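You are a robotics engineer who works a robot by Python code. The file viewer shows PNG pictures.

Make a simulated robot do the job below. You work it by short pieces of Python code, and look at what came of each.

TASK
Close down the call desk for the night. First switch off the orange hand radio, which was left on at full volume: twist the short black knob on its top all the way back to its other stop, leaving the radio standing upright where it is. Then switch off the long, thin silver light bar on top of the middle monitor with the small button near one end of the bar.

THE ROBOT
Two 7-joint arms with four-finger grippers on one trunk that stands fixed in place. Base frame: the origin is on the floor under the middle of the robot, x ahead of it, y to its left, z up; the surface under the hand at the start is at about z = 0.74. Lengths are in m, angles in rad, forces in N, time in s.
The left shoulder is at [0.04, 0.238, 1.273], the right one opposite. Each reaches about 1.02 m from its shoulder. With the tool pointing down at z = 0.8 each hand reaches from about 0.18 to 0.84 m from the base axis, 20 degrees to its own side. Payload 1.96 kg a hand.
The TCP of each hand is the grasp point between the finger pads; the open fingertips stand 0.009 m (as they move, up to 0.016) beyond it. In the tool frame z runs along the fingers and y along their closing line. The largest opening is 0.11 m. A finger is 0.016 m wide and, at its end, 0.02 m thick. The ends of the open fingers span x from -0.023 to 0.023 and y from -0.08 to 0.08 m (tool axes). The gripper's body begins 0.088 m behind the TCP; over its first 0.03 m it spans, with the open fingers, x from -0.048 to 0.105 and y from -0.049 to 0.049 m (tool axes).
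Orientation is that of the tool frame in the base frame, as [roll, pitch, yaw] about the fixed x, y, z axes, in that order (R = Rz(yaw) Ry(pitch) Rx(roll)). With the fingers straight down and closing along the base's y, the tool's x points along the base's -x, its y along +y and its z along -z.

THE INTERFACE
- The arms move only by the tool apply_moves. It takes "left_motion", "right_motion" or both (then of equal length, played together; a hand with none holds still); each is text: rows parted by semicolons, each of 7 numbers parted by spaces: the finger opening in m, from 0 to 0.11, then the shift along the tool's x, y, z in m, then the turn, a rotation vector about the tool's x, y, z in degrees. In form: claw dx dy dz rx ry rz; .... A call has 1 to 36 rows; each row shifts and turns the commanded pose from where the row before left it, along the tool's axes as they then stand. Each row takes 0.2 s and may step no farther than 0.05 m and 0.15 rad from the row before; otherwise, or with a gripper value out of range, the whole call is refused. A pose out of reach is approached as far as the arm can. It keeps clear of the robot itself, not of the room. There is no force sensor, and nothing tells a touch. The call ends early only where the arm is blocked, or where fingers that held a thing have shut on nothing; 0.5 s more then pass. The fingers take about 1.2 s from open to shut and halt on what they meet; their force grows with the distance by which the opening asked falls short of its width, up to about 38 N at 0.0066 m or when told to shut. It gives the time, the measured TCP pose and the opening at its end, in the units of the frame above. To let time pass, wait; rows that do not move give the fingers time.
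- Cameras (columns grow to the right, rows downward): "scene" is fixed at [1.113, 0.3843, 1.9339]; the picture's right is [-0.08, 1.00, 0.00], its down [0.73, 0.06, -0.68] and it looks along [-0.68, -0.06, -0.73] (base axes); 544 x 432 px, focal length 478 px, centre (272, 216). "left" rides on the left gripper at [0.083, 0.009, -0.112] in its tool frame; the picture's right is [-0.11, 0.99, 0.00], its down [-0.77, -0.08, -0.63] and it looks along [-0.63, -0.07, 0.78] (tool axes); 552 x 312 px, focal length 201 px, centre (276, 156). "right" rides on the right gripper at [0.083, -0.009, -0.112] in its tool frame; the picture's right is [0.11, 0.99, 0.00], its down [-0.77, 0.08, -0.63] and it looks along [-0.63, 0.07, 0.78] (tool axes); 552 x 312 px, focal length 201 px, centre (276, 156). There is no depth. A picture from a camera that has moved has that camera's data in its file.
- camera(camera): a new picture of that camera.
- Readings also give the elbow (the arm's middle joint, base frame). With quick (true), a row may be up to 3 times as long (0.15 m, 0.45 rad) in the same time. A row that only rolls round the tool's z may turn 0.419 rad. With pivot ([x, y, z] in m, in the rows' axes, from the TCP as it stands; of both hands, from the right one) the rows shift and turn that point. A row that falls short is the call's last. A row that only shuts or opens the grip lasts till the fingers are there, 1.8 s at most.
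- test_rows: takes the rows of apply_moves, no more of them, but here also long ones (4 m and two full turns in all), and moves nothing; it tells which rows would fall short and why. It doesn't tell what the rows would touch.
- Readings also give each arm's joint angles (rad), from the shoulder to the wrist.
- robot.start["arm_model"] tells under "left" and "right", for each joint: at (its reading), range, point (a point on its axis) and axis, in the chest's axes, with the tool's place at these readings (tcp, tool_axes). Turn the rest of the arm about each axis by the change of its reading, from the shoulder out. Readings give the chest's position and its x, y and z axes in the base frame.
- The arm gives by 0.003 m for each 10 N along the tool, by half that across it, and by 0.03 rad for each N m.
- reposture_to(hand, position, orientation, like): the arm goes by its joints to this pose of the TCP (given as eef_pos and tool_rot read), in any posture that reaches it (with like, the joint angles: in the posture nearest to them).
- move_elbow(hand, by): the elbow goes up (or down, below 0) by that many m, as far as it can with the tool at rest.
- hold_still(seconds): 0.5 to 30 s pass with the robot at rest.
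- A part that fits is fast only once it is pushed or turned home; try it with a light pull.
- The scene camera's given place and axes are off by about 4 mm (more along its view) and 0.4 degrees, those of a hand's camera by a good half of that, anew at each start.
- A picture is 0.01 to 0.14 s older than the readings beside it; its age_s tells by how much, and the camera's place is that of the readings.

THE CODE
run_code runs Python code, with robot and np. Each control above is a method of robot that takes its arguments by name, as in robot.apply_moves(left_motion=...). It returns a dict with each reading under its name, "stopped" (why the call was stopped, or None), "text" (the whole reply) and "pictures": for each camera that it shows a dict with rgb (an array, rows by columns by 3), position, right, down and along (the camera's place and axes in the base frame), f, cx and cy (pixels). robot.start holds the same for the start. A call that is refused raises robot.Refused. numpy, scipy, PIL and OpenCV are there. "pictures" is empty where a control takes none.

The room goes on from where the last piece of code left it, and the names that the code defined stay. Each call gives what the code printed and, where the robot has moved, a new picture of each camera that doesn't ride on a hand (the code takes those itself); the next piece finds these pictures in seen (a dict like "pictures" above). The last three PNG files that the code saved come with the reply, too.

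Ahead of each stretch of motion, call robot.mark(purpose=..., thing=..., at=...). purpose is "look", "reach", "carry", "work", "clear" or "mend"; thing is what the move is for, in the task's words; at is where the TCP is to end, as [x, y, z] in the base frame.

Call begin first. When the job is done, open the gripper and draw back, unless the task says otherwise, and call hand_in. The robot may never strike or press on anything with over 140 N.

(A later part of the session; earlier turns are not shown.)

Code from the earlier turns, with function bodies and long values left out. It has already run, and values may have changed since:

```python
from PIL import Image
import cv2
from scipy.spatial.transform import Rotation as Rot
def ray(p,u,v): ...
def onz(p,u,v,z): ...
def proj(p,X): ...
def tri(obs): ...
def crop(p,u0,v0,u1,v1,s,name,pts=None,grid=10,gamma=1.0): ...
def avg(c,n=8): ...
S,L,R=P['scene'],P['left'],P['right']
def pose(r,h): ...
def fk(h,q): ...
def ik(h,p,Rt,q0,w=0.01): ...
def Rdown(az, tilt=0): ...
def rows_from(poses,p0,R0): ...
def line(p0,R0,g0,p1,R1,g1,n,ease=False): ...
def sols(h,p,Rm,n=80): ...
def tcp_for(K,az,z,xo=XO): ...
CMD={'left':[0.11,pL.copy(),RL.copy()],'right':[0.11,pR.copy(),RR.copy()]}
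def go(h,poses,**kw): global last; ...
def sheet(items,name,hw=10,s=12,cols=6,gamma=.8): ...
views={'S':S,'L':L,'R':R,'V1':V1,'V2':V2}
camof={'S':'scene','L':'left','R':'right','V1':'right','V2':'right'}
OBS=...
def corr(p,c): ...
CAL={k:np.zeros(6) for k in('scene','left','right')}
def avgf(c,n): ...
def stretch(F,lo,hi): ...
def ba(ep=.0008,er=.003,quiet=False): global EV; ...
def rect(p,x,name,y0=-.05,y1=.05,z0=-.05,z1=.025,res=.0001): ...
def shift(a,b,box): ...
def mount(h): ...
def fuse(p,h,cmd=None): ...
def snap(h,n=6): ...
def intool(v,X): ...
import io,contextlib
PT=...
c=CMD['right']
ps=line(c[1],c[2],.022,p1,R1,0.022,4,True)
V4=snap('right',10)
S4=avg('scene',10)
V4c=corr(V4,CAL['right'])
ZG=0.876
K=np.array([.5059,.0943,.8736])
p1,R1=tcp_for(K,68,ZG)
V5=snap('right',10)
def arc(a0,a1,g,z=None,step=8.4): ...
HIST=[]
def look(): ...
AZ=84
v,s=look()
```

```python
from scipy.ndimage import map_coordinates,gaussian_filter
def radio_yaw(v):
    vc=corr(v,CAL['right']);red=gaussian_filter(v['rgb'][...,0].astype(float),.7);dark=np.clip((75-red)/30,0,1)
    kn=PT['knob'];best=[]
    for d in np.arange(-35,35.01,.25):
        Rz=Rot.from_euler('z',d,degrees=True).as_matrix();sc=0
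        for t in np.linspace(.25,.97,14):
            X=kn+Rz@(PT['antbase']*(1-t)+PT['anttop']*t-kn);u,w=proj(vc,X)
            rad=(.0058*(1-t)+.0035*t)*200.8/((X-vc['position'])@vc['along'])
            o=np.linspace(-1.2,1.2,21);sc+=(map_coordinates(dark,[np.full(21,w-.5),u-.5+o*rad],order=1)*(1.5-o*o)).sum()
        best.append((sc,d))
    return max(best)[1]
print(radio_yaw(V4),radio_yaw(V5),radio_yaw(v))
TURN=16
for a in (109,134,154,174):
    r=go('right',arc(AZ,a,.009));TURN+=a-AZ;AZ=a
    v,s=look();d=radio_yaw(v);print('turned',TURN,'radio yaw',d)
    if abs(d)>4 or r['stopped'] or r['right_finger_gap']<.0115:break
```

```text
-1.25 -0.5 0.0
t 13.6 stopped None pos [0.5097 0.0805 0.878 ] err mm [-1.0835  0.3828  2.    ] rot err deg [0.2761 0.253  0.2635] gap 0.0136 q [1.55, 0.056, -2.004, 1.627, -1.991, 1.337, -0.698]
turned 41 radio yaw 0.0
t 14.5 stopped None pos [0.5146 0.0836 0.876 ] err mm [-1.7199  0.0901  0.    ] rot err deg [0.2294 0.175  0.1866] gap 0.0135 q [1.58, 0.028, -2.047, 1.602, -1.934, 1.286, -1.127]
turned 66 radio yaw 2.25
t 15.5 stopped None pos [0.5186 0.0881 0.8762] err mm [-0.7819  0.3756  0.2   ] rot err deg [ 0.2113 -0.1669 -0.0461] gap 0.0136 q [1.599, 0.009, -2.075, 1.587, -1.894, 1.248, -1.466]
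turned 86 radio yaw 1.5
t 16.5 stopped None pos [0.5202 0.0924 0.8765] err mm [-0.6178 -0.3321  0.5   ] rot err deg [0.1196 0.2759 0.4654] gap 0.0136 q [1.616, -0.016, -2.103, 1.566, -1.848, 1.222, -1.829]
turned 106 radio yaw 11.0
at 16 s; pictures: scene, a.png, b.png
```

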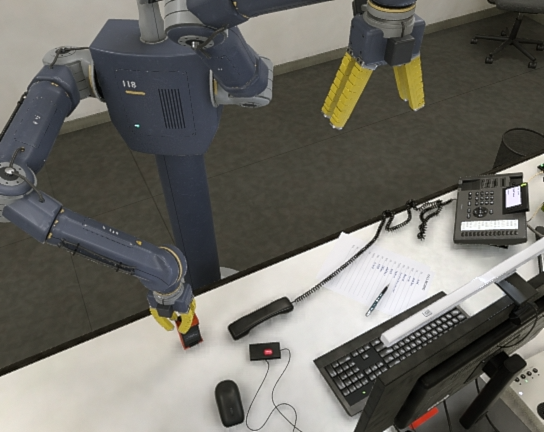

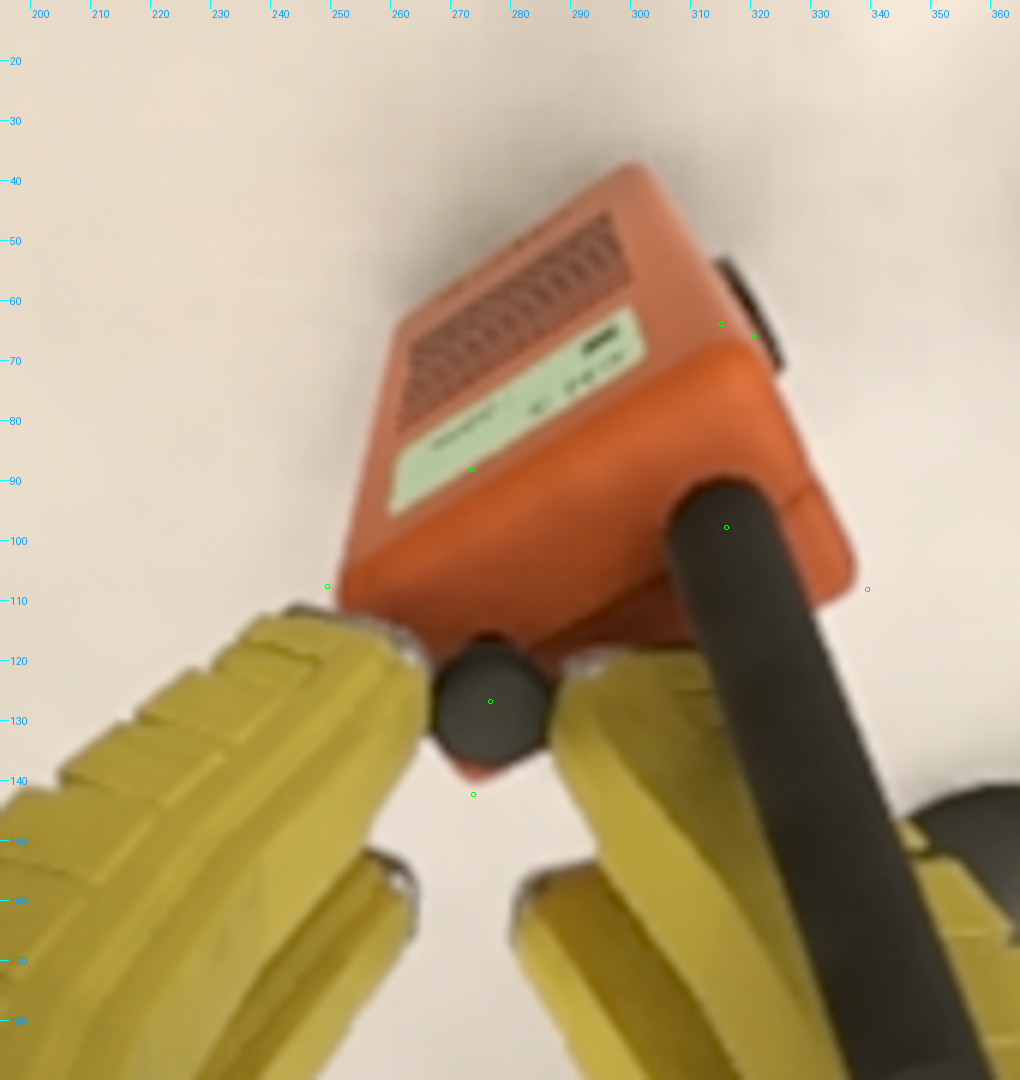

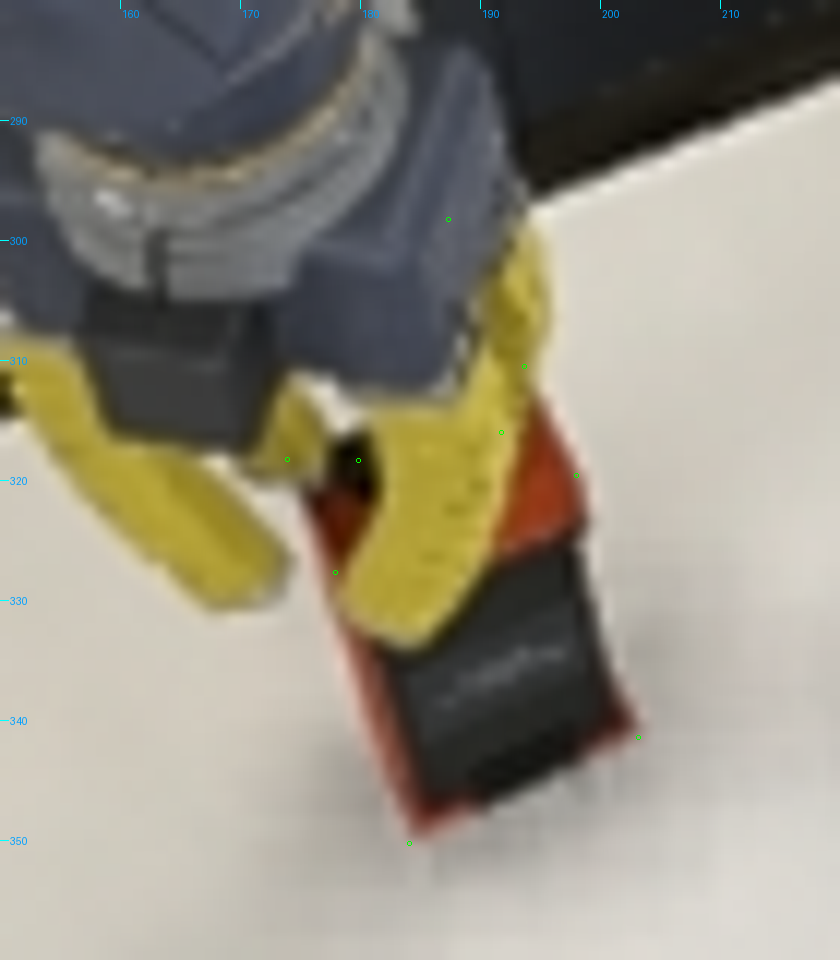

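```python
def rectplane(p,O,ex,ey,w,h,res,name=None):
    A,B=np.meshgrid(np.arange(0,w,res),np.arange(0,h,res))
    X=O+A[...,None]*ex+B[...,None]*ey-p['position']
    d=X@p['along'];u=p['cx']+p['f']*(X@p['right'])/d-.5;v=p['cy']+p['f']*(X@p['down'])/d-.5
    im=cv2.remap(p['rgb'],u.astype('f4'),v.astype('f4'),cv2.INTER_CUBIC)
    if name:Image.fromarray(im).save(name)
    return im
VA=snap('right',20)
ex=PT['c1']-PT['c2'];ex[2]=0;ex/=np.linalg.norm(ex)
rectplane(corr(VA,CAL['right']),PT['c2']+[0,0,.005],ex,np.array([0,0,-1.]),.056,.12,.00013,'a.png')
ims=[stretch(x['rgb'].astype(float),12,45)[110:142,260:293] for x in [V4,V5]+[h[1] for h in HIST]]
Image.fromarray(np.hstack(ims)).resize((33*len(ims)*7,32*7),Image.BICUBIC).save('b.png')
crop(VA,0,0,552,312,3,'c.png',[proj(corr(VA,CAL['right']),PT['anttop'])],grid=20)
```

```text
at 16 s; pictures: a.png, b.png, c.png
```

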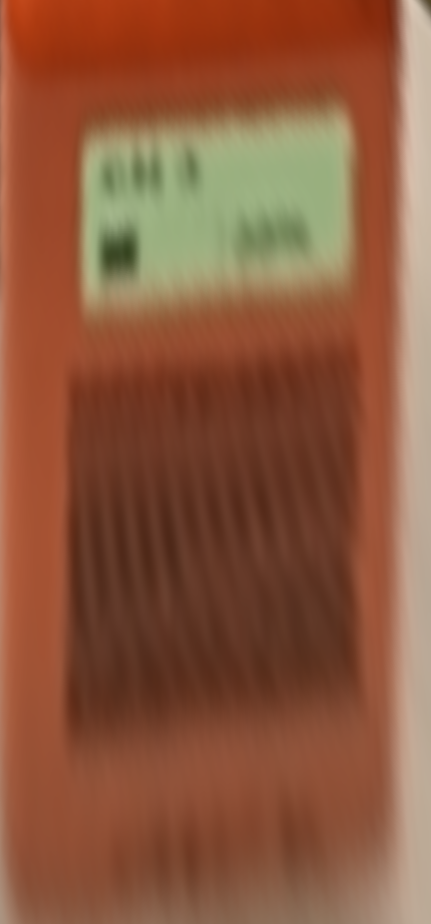

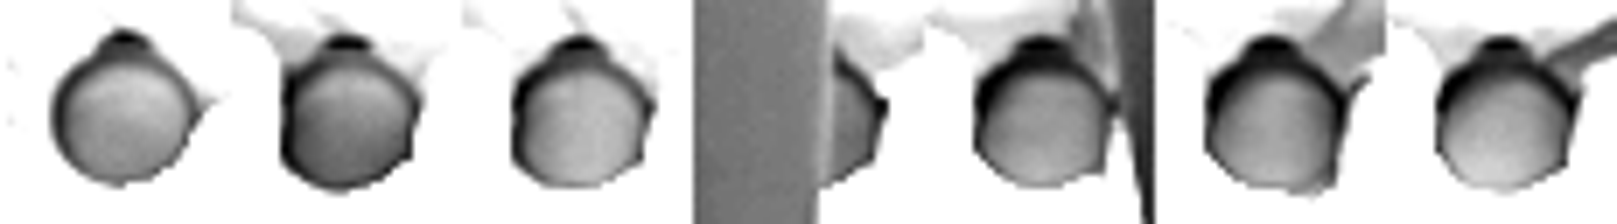

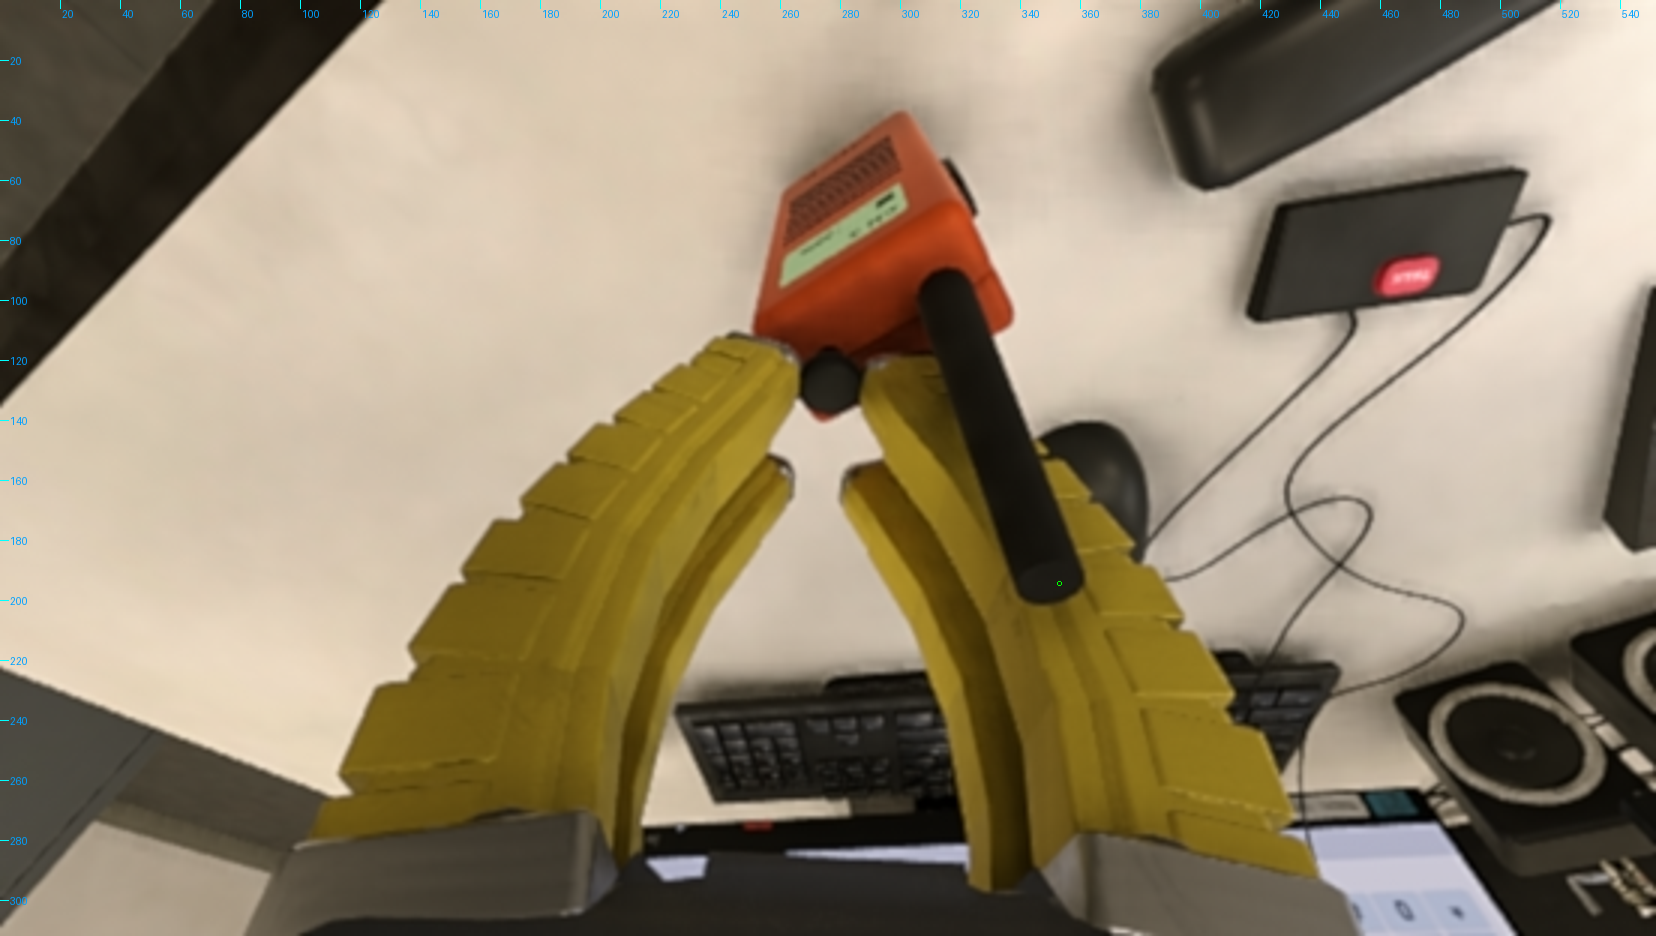

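```python
views['VA']=VA;camof['VA']='right'
OBS['knob']['VA']=(276.7,127.8);OBS['antbase']['VA']=(315.3,97.9);OBS['anttop']['VA']=(349.8,193.8)
views['V5']=V5;camof['V5']='right'
OBS['knob']['V5']=(276.7,127.5);OBS['antbase']['V5']=(242.8,90.8)
with contextlib.redirect_stdout(io.StringIO()): PT=ba(.0007,.002)
for k in('knob','antbase','anttop','b3','b4'):print(k,PT[k],intool('VA',PT[k]))
print(CAL)
ex=PT['knob']-PT['antbase'];ex[2]=0;ex/=np.linalg.norm(ex);nf=np.cross(ex,[0,0,1.])
print(ex,nf,(PT['c1']-PT['knob'])@nf,(PT['c2']-PT['knob'])@nf)
O=PT['antbase']-ex*.014+nf*.016
def disp(v): return cv2.resize(rectplane(corr(v,CAL['right']),O,ex,np.array([0,0,-1.]),.058,.055,.0001),(580,330))
Image.fromarray(np.hstack([disp(HIST[-3][1]),disp(HIST[-2][1]),disp(VA)])).save('a.png')
crop(HIST[-2][1],245,45,315,105,14,'b.png');crop(VA,245,45,315,105,14,'c.png')
```

```text
knob [0.5051 0.0947 0.8736] [ 0.0151 -0.0001  0.0028]
antbase [0.4892 0.1203 0.8615] [0.0333 0.0239 0.015 ]
anttop [0.4894 0.1198 0.9437] [ 0.0333  0.0234 -0.0672]
b3 [0.4975 0.1389 0.7463] [0.0266 0.0431 0.1301]
b4 [0.5264 0.0919 0.7443] [-0.0068 -0.0009  0.1321]
{'scene': array([-0.0012,  0.0027,  0.0005, -0.0046, -0.0027,  0.0013]), 'left': array([ 0.0005, -0.0001, -0.0006,  0.0007,  0.0012,  0.0001]), 'right': array([ 0.0011, -0.0003, -0.0018, -0.0014,  0.0014, -0.0006])}
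[ 0.5271 -0.8498  0.    ] [-0.8498 -0.5271  0.    ] 0.01609372356599405 0.015469269686478803
at 16 s; pictures: a.png, b.png, c.png
```

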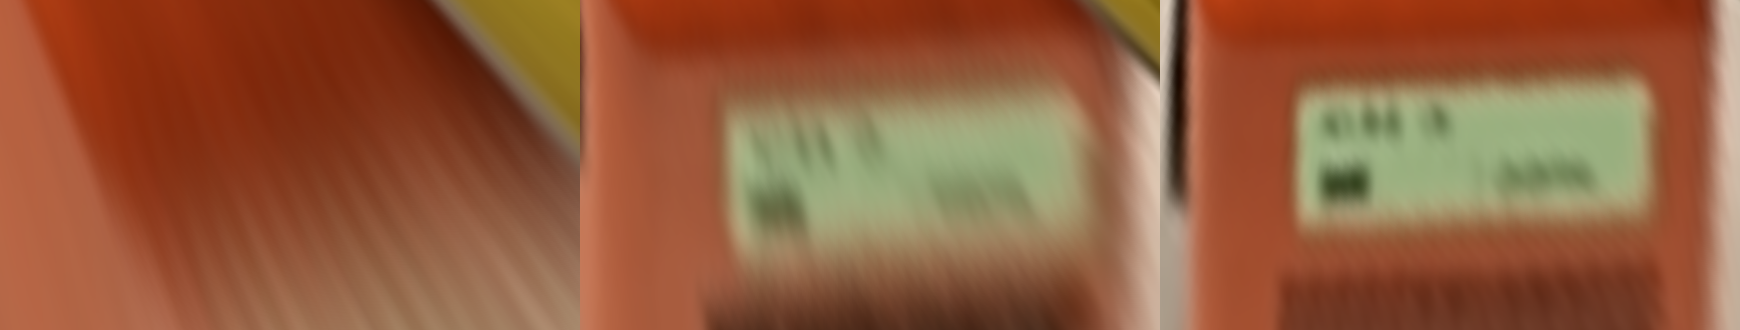

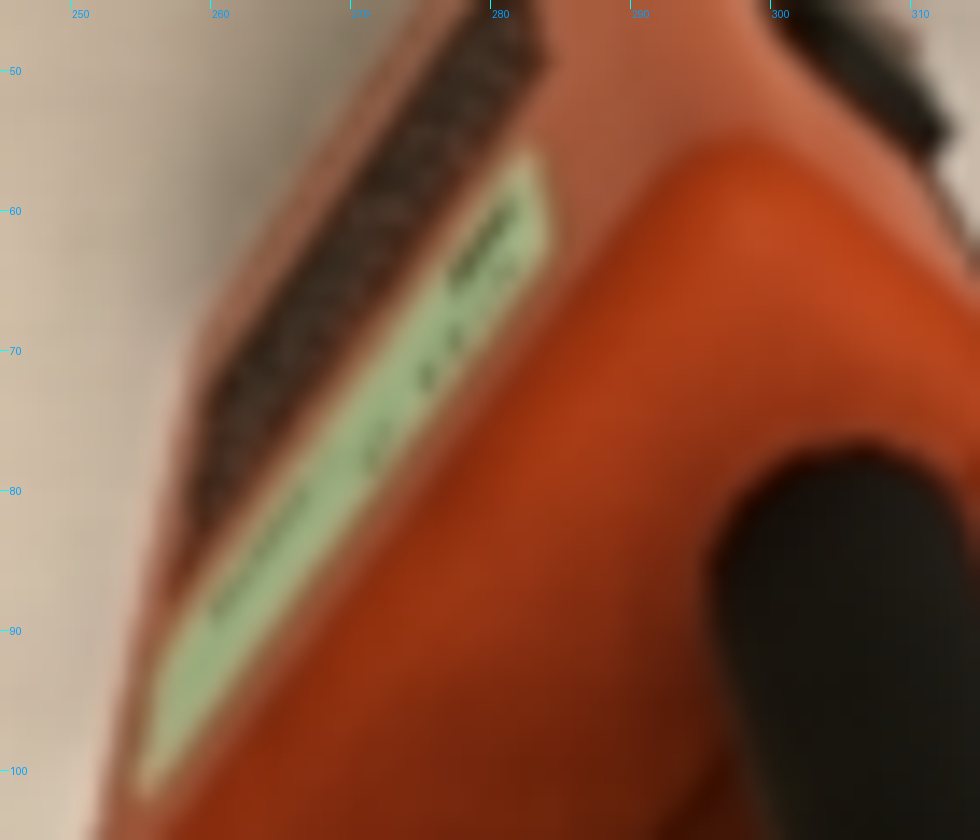

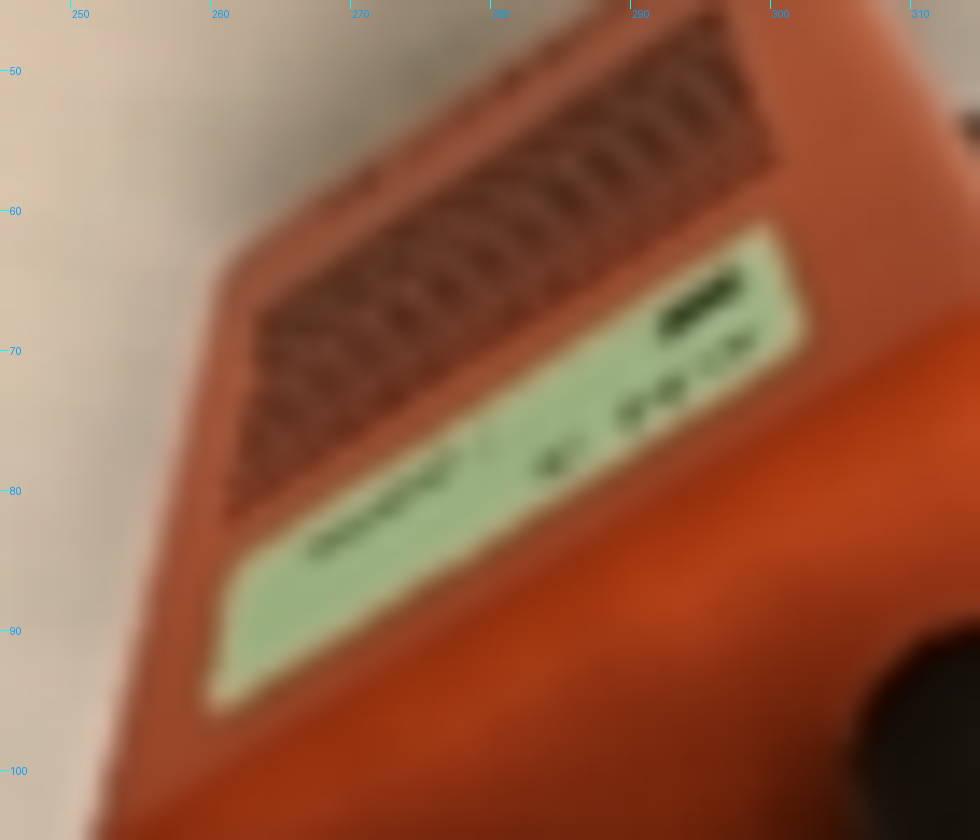

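```python
def radio_yaw(v):
    vc=corr(v,CAL['right']);f=gaussian_filter(v['rgb'].astype(float),(.7,.7,0))
    dark=np.clip((70-f[...,0])/25,0,1)*np.clip((32-(f[...,0]-f[...,2]))/12,0,1)
    kn=PT['knob'];best=[]
    for d in np.arange(-35,35.01,.25):
        Rz=Rot.from_euler('z',d,degrees=True).as_matrix();sc=0
        for t in np.linspace(.05,.97,16):
            X=kn+Rz@(PT['antbase']*(1-t)+PT['anttop']*t-kn);u,w=proj(vc,X)
            rad=(.0058*(1-t)+.0035*t)*200.8/((X-vc['position'])@vc['along'])
            o=np.linspace(-1.2,1.2,21);sc+=(map_coordinates(dark,[np.full(21,w-.5),u-.5+o*rad],order=1)*(1.5-o*o)).sum()
        best.append((sc,d))
    return max(best)[1]
print([radio_yaw(h[1]) for h in HIST])
def regrip(a):
    global AZ
    ps=[(0.022,CMD['right'][1],CMD['right'][2]),(0.022,*tcp_for(K,AZ-2,.8785))]+arc(AZ-2,a,.022,.8785)
    ps[-1]=(0.022,*tcp_for(K,a,ZG));AZ=a
    return go('right',ps)
robot.mark(purpose='reach',thing='short black knob on the orange hand radio',at=tcp_for(K,70,.877)[0].tolist())
ZG=0.877;K=np.array([.5056,.0945,.8736])
r=regrip(70);v,s=look();print(radio_yaw(v))
```

```text
[np.float64(0.5), np.float64(-0.5), np.float64(1.25), np.float64(-0.5), np.float64(2.0)]
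t 20.4 stopped None pos [0.4984 0.0803 0.8765] err mm [-2.0697 -0.1046 -0.5   ] rot err deg [ 0.1389  0.0465 -0.0418] gap 0.0232 q [1.494, 0.079, -1.93, 1.662, -2.096, 1.435, -0.014]
3.5
at 20 s; pictures: scene, a.png, b.png
```

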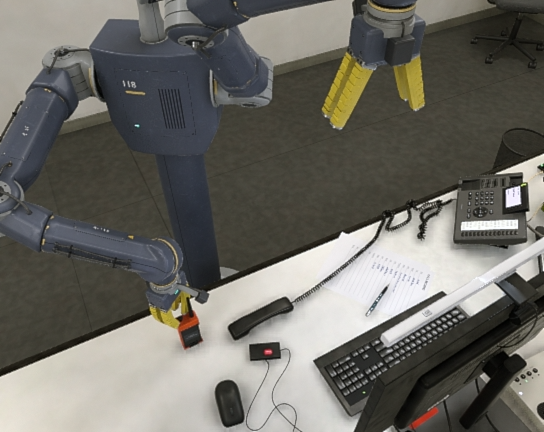

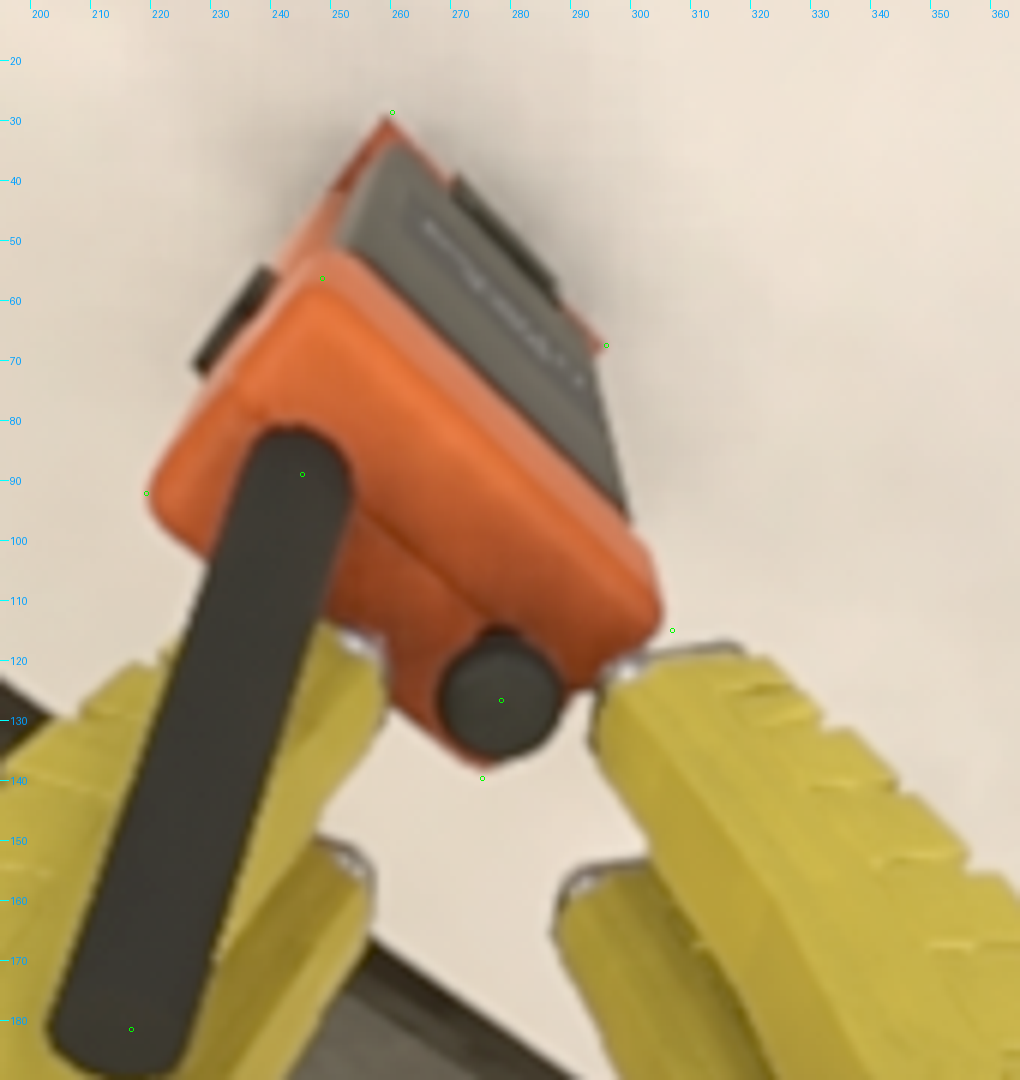

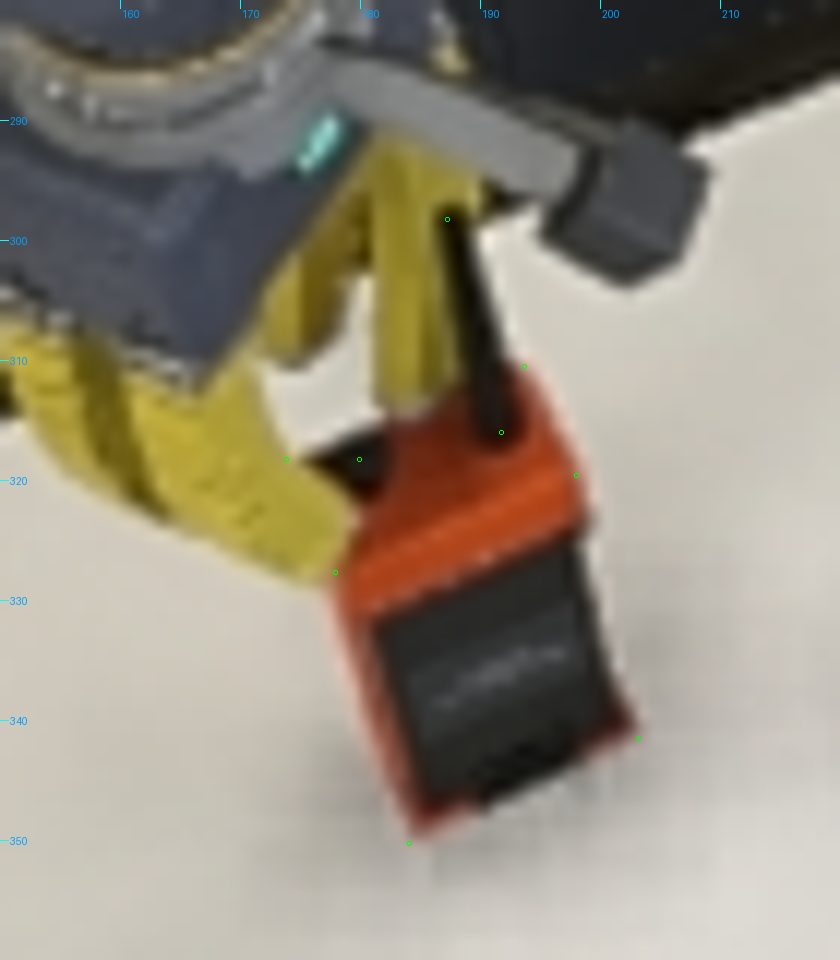

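```python
K=np.array([.5059,.0944,.8736])
robot.mark(purpose='work',thing='short black knob on the orange hand radio',at=tcp_for(K,175,ZG)[0].tolist())
def stroke(stops,y0):
    global AZ,TURN
    pre=[(0.009,*tcp_for(K,AZ,ZG))*1]
    pre=[(0.009,CMD['right'][1],CMD['right'][2])] if CMD['right'][0]>.01 else []
    for a in stops:
        r=go('right',pre+arc(AZ,a,.009));pre=[];TURN+=a-AZ;AZ=a
        v,s=look();d=radio_yaw(v);print('turned',TURN,'radio yaw',d)
        if abs(d-y0)>4.5 or r['stopped'] or r['right_finger_gap']<.0115:break
stroke((91,112,133,154,175),2)
```

```text
t 22.0 stopped None pos [0.5039 0.0784 0.8773] err mm [-2.2618 -1.0023  0.3   ] rot err deg [ 0.3422  0.0969 -0.1286] gap 0.0126 q [1.529, 0.07, -1.974, 1.651, -2.039, 1.377, -0.374]
turned 127 radio yaw 3.5
t 22.9 stopped None pos [0.5088 0.0788 0.878 ] err mm [-2.7191 -1.6922  1.    ] rot err deg [0.2467 0.0014 0.0704] gap 0.0126 q [1.559, 0.051, -2.014, 1.632, -1.984, 1.328, -0.738]
turned 148 radio yaw 3.25
t 24.0 stopped None pos [0.515  0.0836 0.8771] err mm [-1.13    0.1703  0.1   ] rot err deg [0.3538 0.3766 0.041 ] gap 0.0126 q [1.581, 0.033, -2.047, 1.609, -1.929, 1.283, -1.108]
turned 169 radio yaw 1.25
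t 25.0 stopped None pos [0.5189 0.0868 0.8776] err mm [-0.4819 -1.0244  0.6   ] rot err deg [ 0.3873  0.1935 -0.047 ] gap 0.0126 q [1.602, 0.01, -2.077, 1.587, -1.885, 1.246, -1.475]
turned 190 radio yaw 1.0
t 26.0 stopped None pos [0.5192 0.0933 0.8778] err mm [-1.6429  0.2073  0.8   ] rot err deg [ 0.0642  0.3394 -0.1334] gap 0.0126 q [1.62, -0.012, -2.105, 1.569, -1.841, 1.216, -1.84]
turned 211 radio yaw -4.5
at 26 s; pictures: scene, a.png, b.png
```

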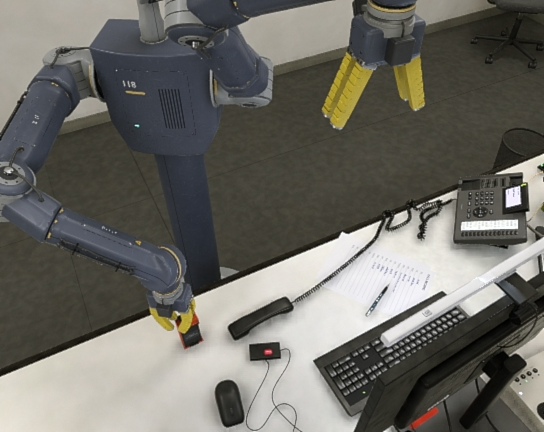

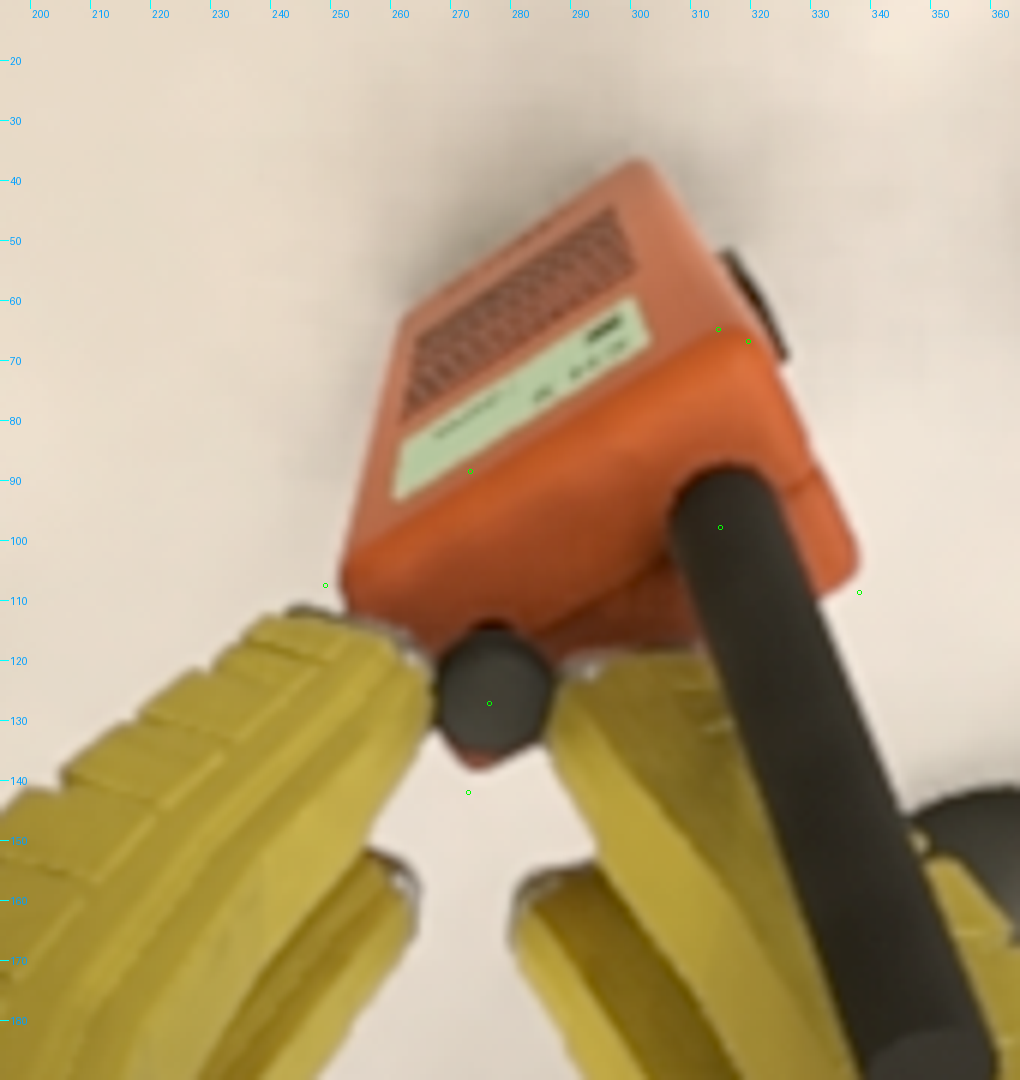

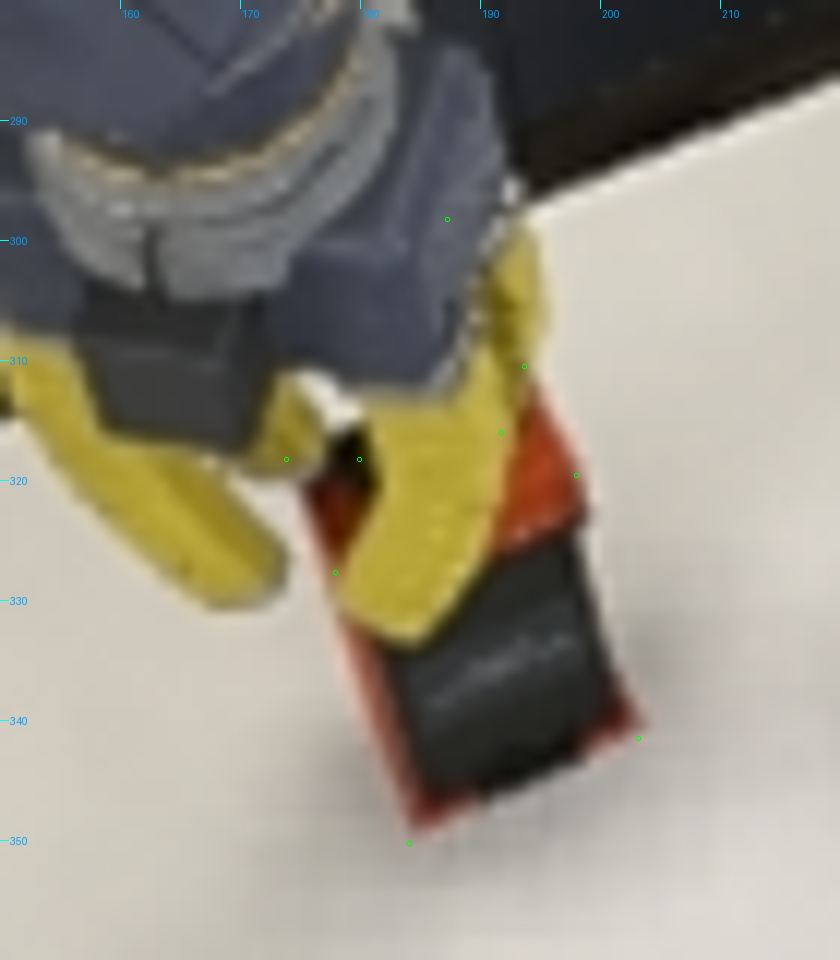

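```python
robot.mark(purpose='reach',thing='short black knob on the orange hand radio',at=tcp_for(K,72,.8765)[0].tolist())
ZG=0.8765;K=np.array([.5052,.0946,.8736])
r=regrip(72);v,s=look();print(radio_yaw(v))
```

```text
t 29.8 stopped None pos [0.4997 0.081  0.8776] err mm [-0.8647  0.6658  1.1   ] rot err deg [ 0.0263 -0.1045 -0.0365] gap 0.0228 q [1.511, 0.072, -1.951, 1.662, -2.075, 1.412, -0.038]
8.75
at 30 s; pictures: scene, a.png, b.png
```

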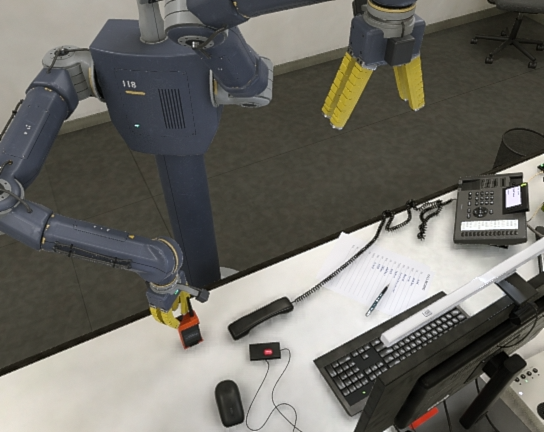

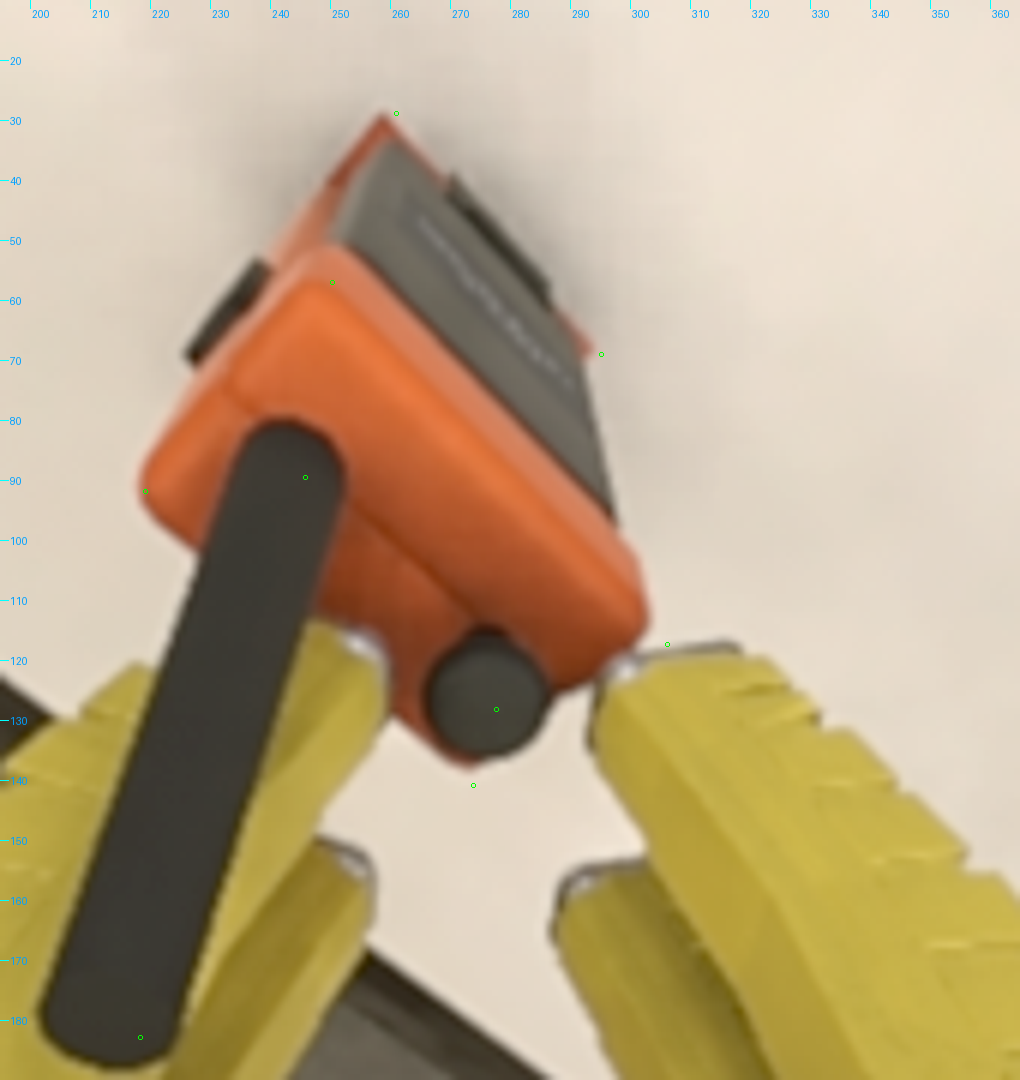

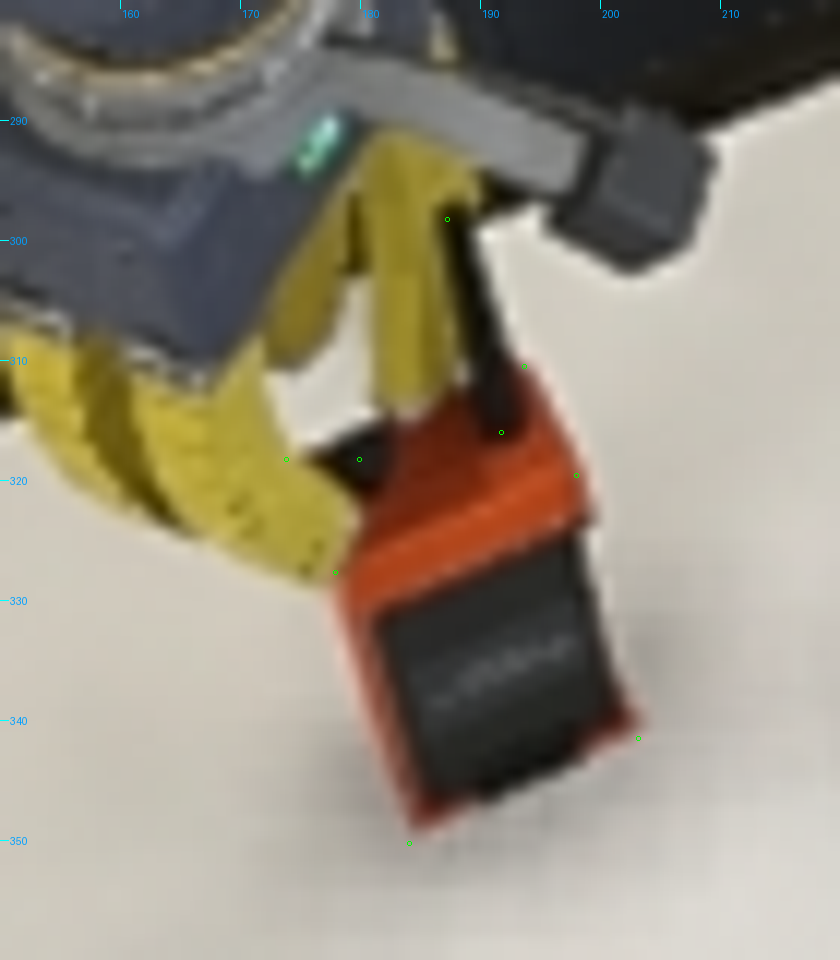

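```python
def radio_yaw(v,kt=np.array([.0163,0,.0035])):
    vc=corr(v,CAL['right']);f=gaussian_filter(v['rgb'].astype(float),(.7,.7,0))
    dark=np.clip((70-f[...,0])/25,0,1)*np.clip((32-(f[...,0]-f[...,2]))/12,0,1)
    kn=PT['knob'];k2=v['tcp']+v['R']@kt;best=[]
    for d in np.arange(-35,35.01,.25):
        Rz=Rot.from_euler('z',d,degrees=True).as_matrix();sc=0
        for t in np.linspace(.05,.6,12):
            X=k2+Rz@(PT['antbase']*(1-t)+PT['anttop']*t-kn);u,w=proj(vc,X)
            rad=(.0058*(1-t)+.0035*t)*200.8/((X-vc['position'])@vc['along'])
            o=np.linspace(-1.2,1.2,21);sc+=(map_coordinates(dark,[np.full(21,w-.5),u-.5+o*rad],order=1)*(1.5-o*o)).sum()
        best.append((sc,d))
    return float(max(best)[1])
def scene_yaw(s):
    g=lambda p:cv2.cvtColor(rectplane(corr(p,CAL['scene']),np.array([.47,.075,.745]),np.array([0,1.,0]),np.array([1.,0,0]),.08,.08,.001),cv2.COLOR_RGB2GRAY).astype('f4')
    a=g(s);b3,b4=PT['b3'],PT['b4'];e=(b3-b4)[:2];e/=np.linalg.norm(e);n=np.array([e[1],-e[0]]);out=[]
    ts=np.r_[np.linspace(.005,.05,16)]
    for t in ts:
        ds=np.linspace(-.012,.012,49);X=b4[:2]+t*e+ds[:,None]*n
        pr=map_coordinates(a,[(X[:,0]-.47)*1000,(X[:,1]-.075)*1000],order=1);gr=np.clip(np.gradient(pr),0,None)**2
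        out.append((gr*ds).sum()/gr.sum())
    return round(float(-np.degrees(np.arctan(np.polyfit(ts,out,1)[0]))),1)
print(scene_yaw(S));print([(h[0],radio_yaw(h[1]),scene_yaw(h[2])) for h in HIST])
```

```text
-0.5
[(84, -0.5, -0.6), (109, 0.5, 0.6), (134, 1.75, 0.6), (154, 2.5, 0.7), (174, -21.5, 1.0), (70, -3.25, 0.7), (91, 0.75, 1.0), (112, 1.25, 0.9), (133, 1.25, 0.8), (154, 1.0, 0.7), (175, -13.25, 0.9), (72, 2.5, 1.0)]
at 30 s; pictures: none, as the robot has not moved
```

```python
K=np.array([.5049,.0950,.8736])
robot.mark(purpose='work',thing='short black knob on the orange hand radio',at=tcp_for(K,160,ZG)[0].tolist())
def stroke(stops,y0):
    global AZ,TURN
    pre=[(0.009,CMD['right'][1],CMD['right'][2])] if CMD['right'][0]>.01 else []
    for a in stops:
        r=go('right',pre+arc(AZ,a,.009));pre=[];TURN+=a-AZ;AZ=a
        v,s=look();d=scene_yaw(s);print('turned',TURN,'radio yaw',d,radio_yaw(v))
        if abs(d-y0)>2.5 or r['stopped'] or r['right_finger_gap']<.0115:break
stroke((94,116,137,156,175),1)
```

```text
t 31.7 stopped None pos [0.5049 0.0802 0.8768] err mm [-1.0463  0.1635  0.3   ] rot err deg [ 0.1738 -0.022  -0.0923] gap 0.0132 q [1.545, 0.059, -1.995, 1.648, -2.018, 1.351, -0.414]
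turned 233 radio yaw 1.0 1.0
t 32.8 stopped None pos [0.509  0.081  0.8768] err mm [-2.4756 -0.5181  0.3   ] rot err deg [0.0617 0.0042 0.0239] gap 0.0132 q [1.573, 0.042, -2.035, 1.627, -1.96, 1.302, -0.799]
turned 255 radio yaw 10.5 14.5
at 33 s; pictures: scene, a.png, b.png
```

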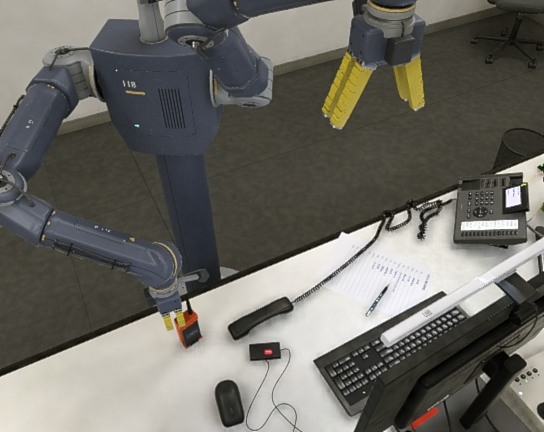

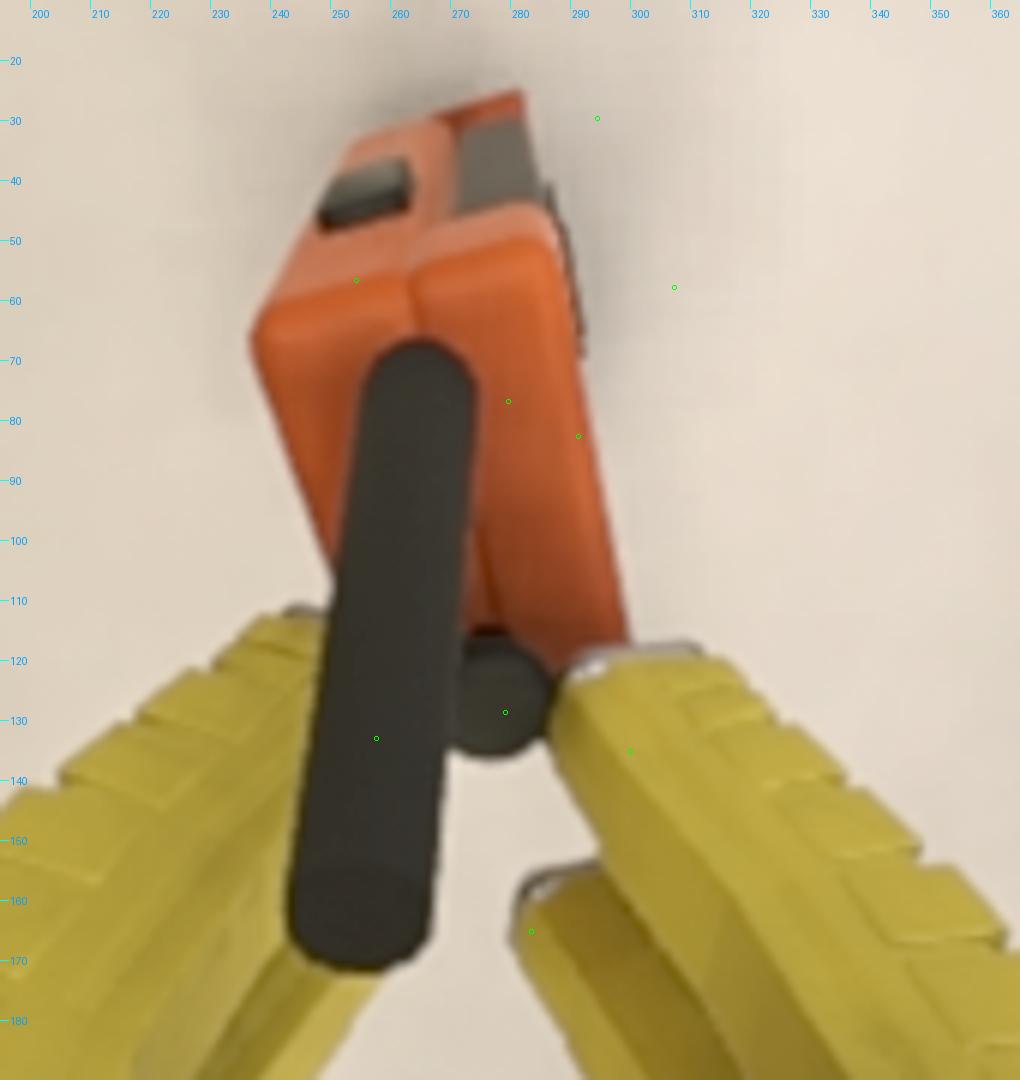

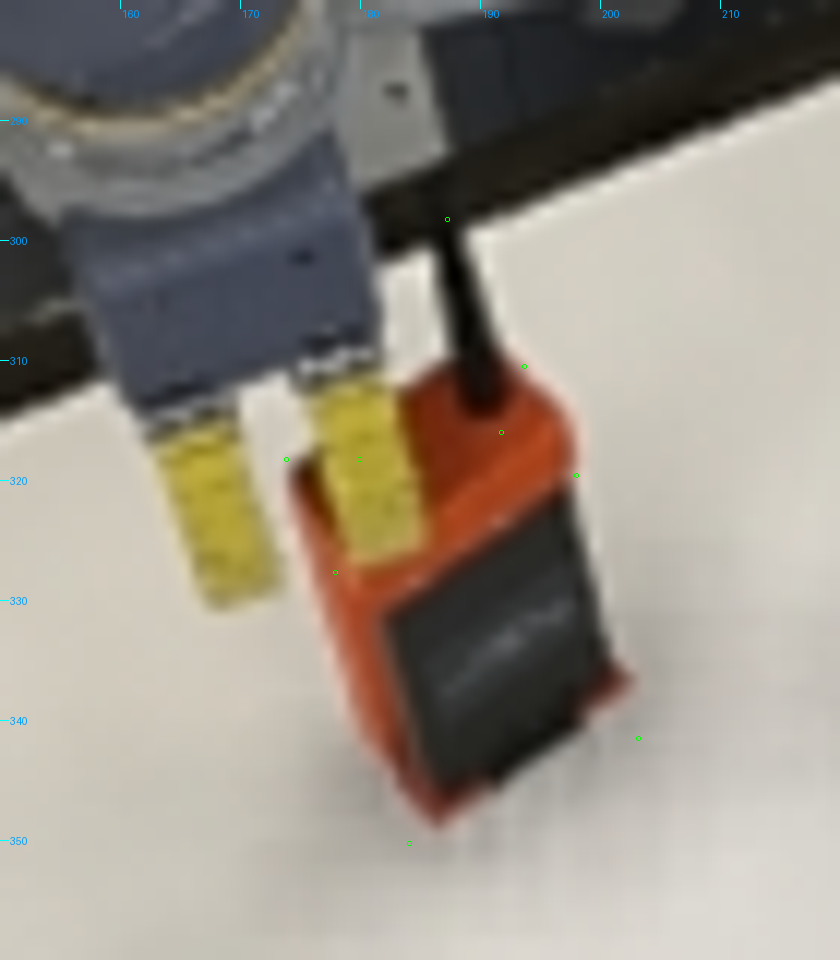

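```python
robot.mark(purpose='clear',thing='orange hand radio',at=tcp_for(K,182,.91)[0].tolist())
ps=[(0.024,CMD['right'][1],CMD['right'][2]),(0.024,*tcp_for(K,AZ,.879))]
for i in range(1,9): ps.append((0.024+.001*i,*tcp_for(K,AZ+(182-AZ)*i/8,.879+.031*i/8)))
r=go('right',ps);AZ=182
v,s=look();print(scene_yaw(s))
```

```text
t 35.8 stopped None pos [0.5196 0.0957 0.9099] err mm [-0.2909  0.1765 -0.1   ] rot err deg [ 0.1465  0.0623 -0.0754] gap 0.034 q [1.684, -0.01, -2.093, 1.606, -1.798, 1.229, -1.958]
10.6
at 36 s; pictures: scene, a.png, b.png
```

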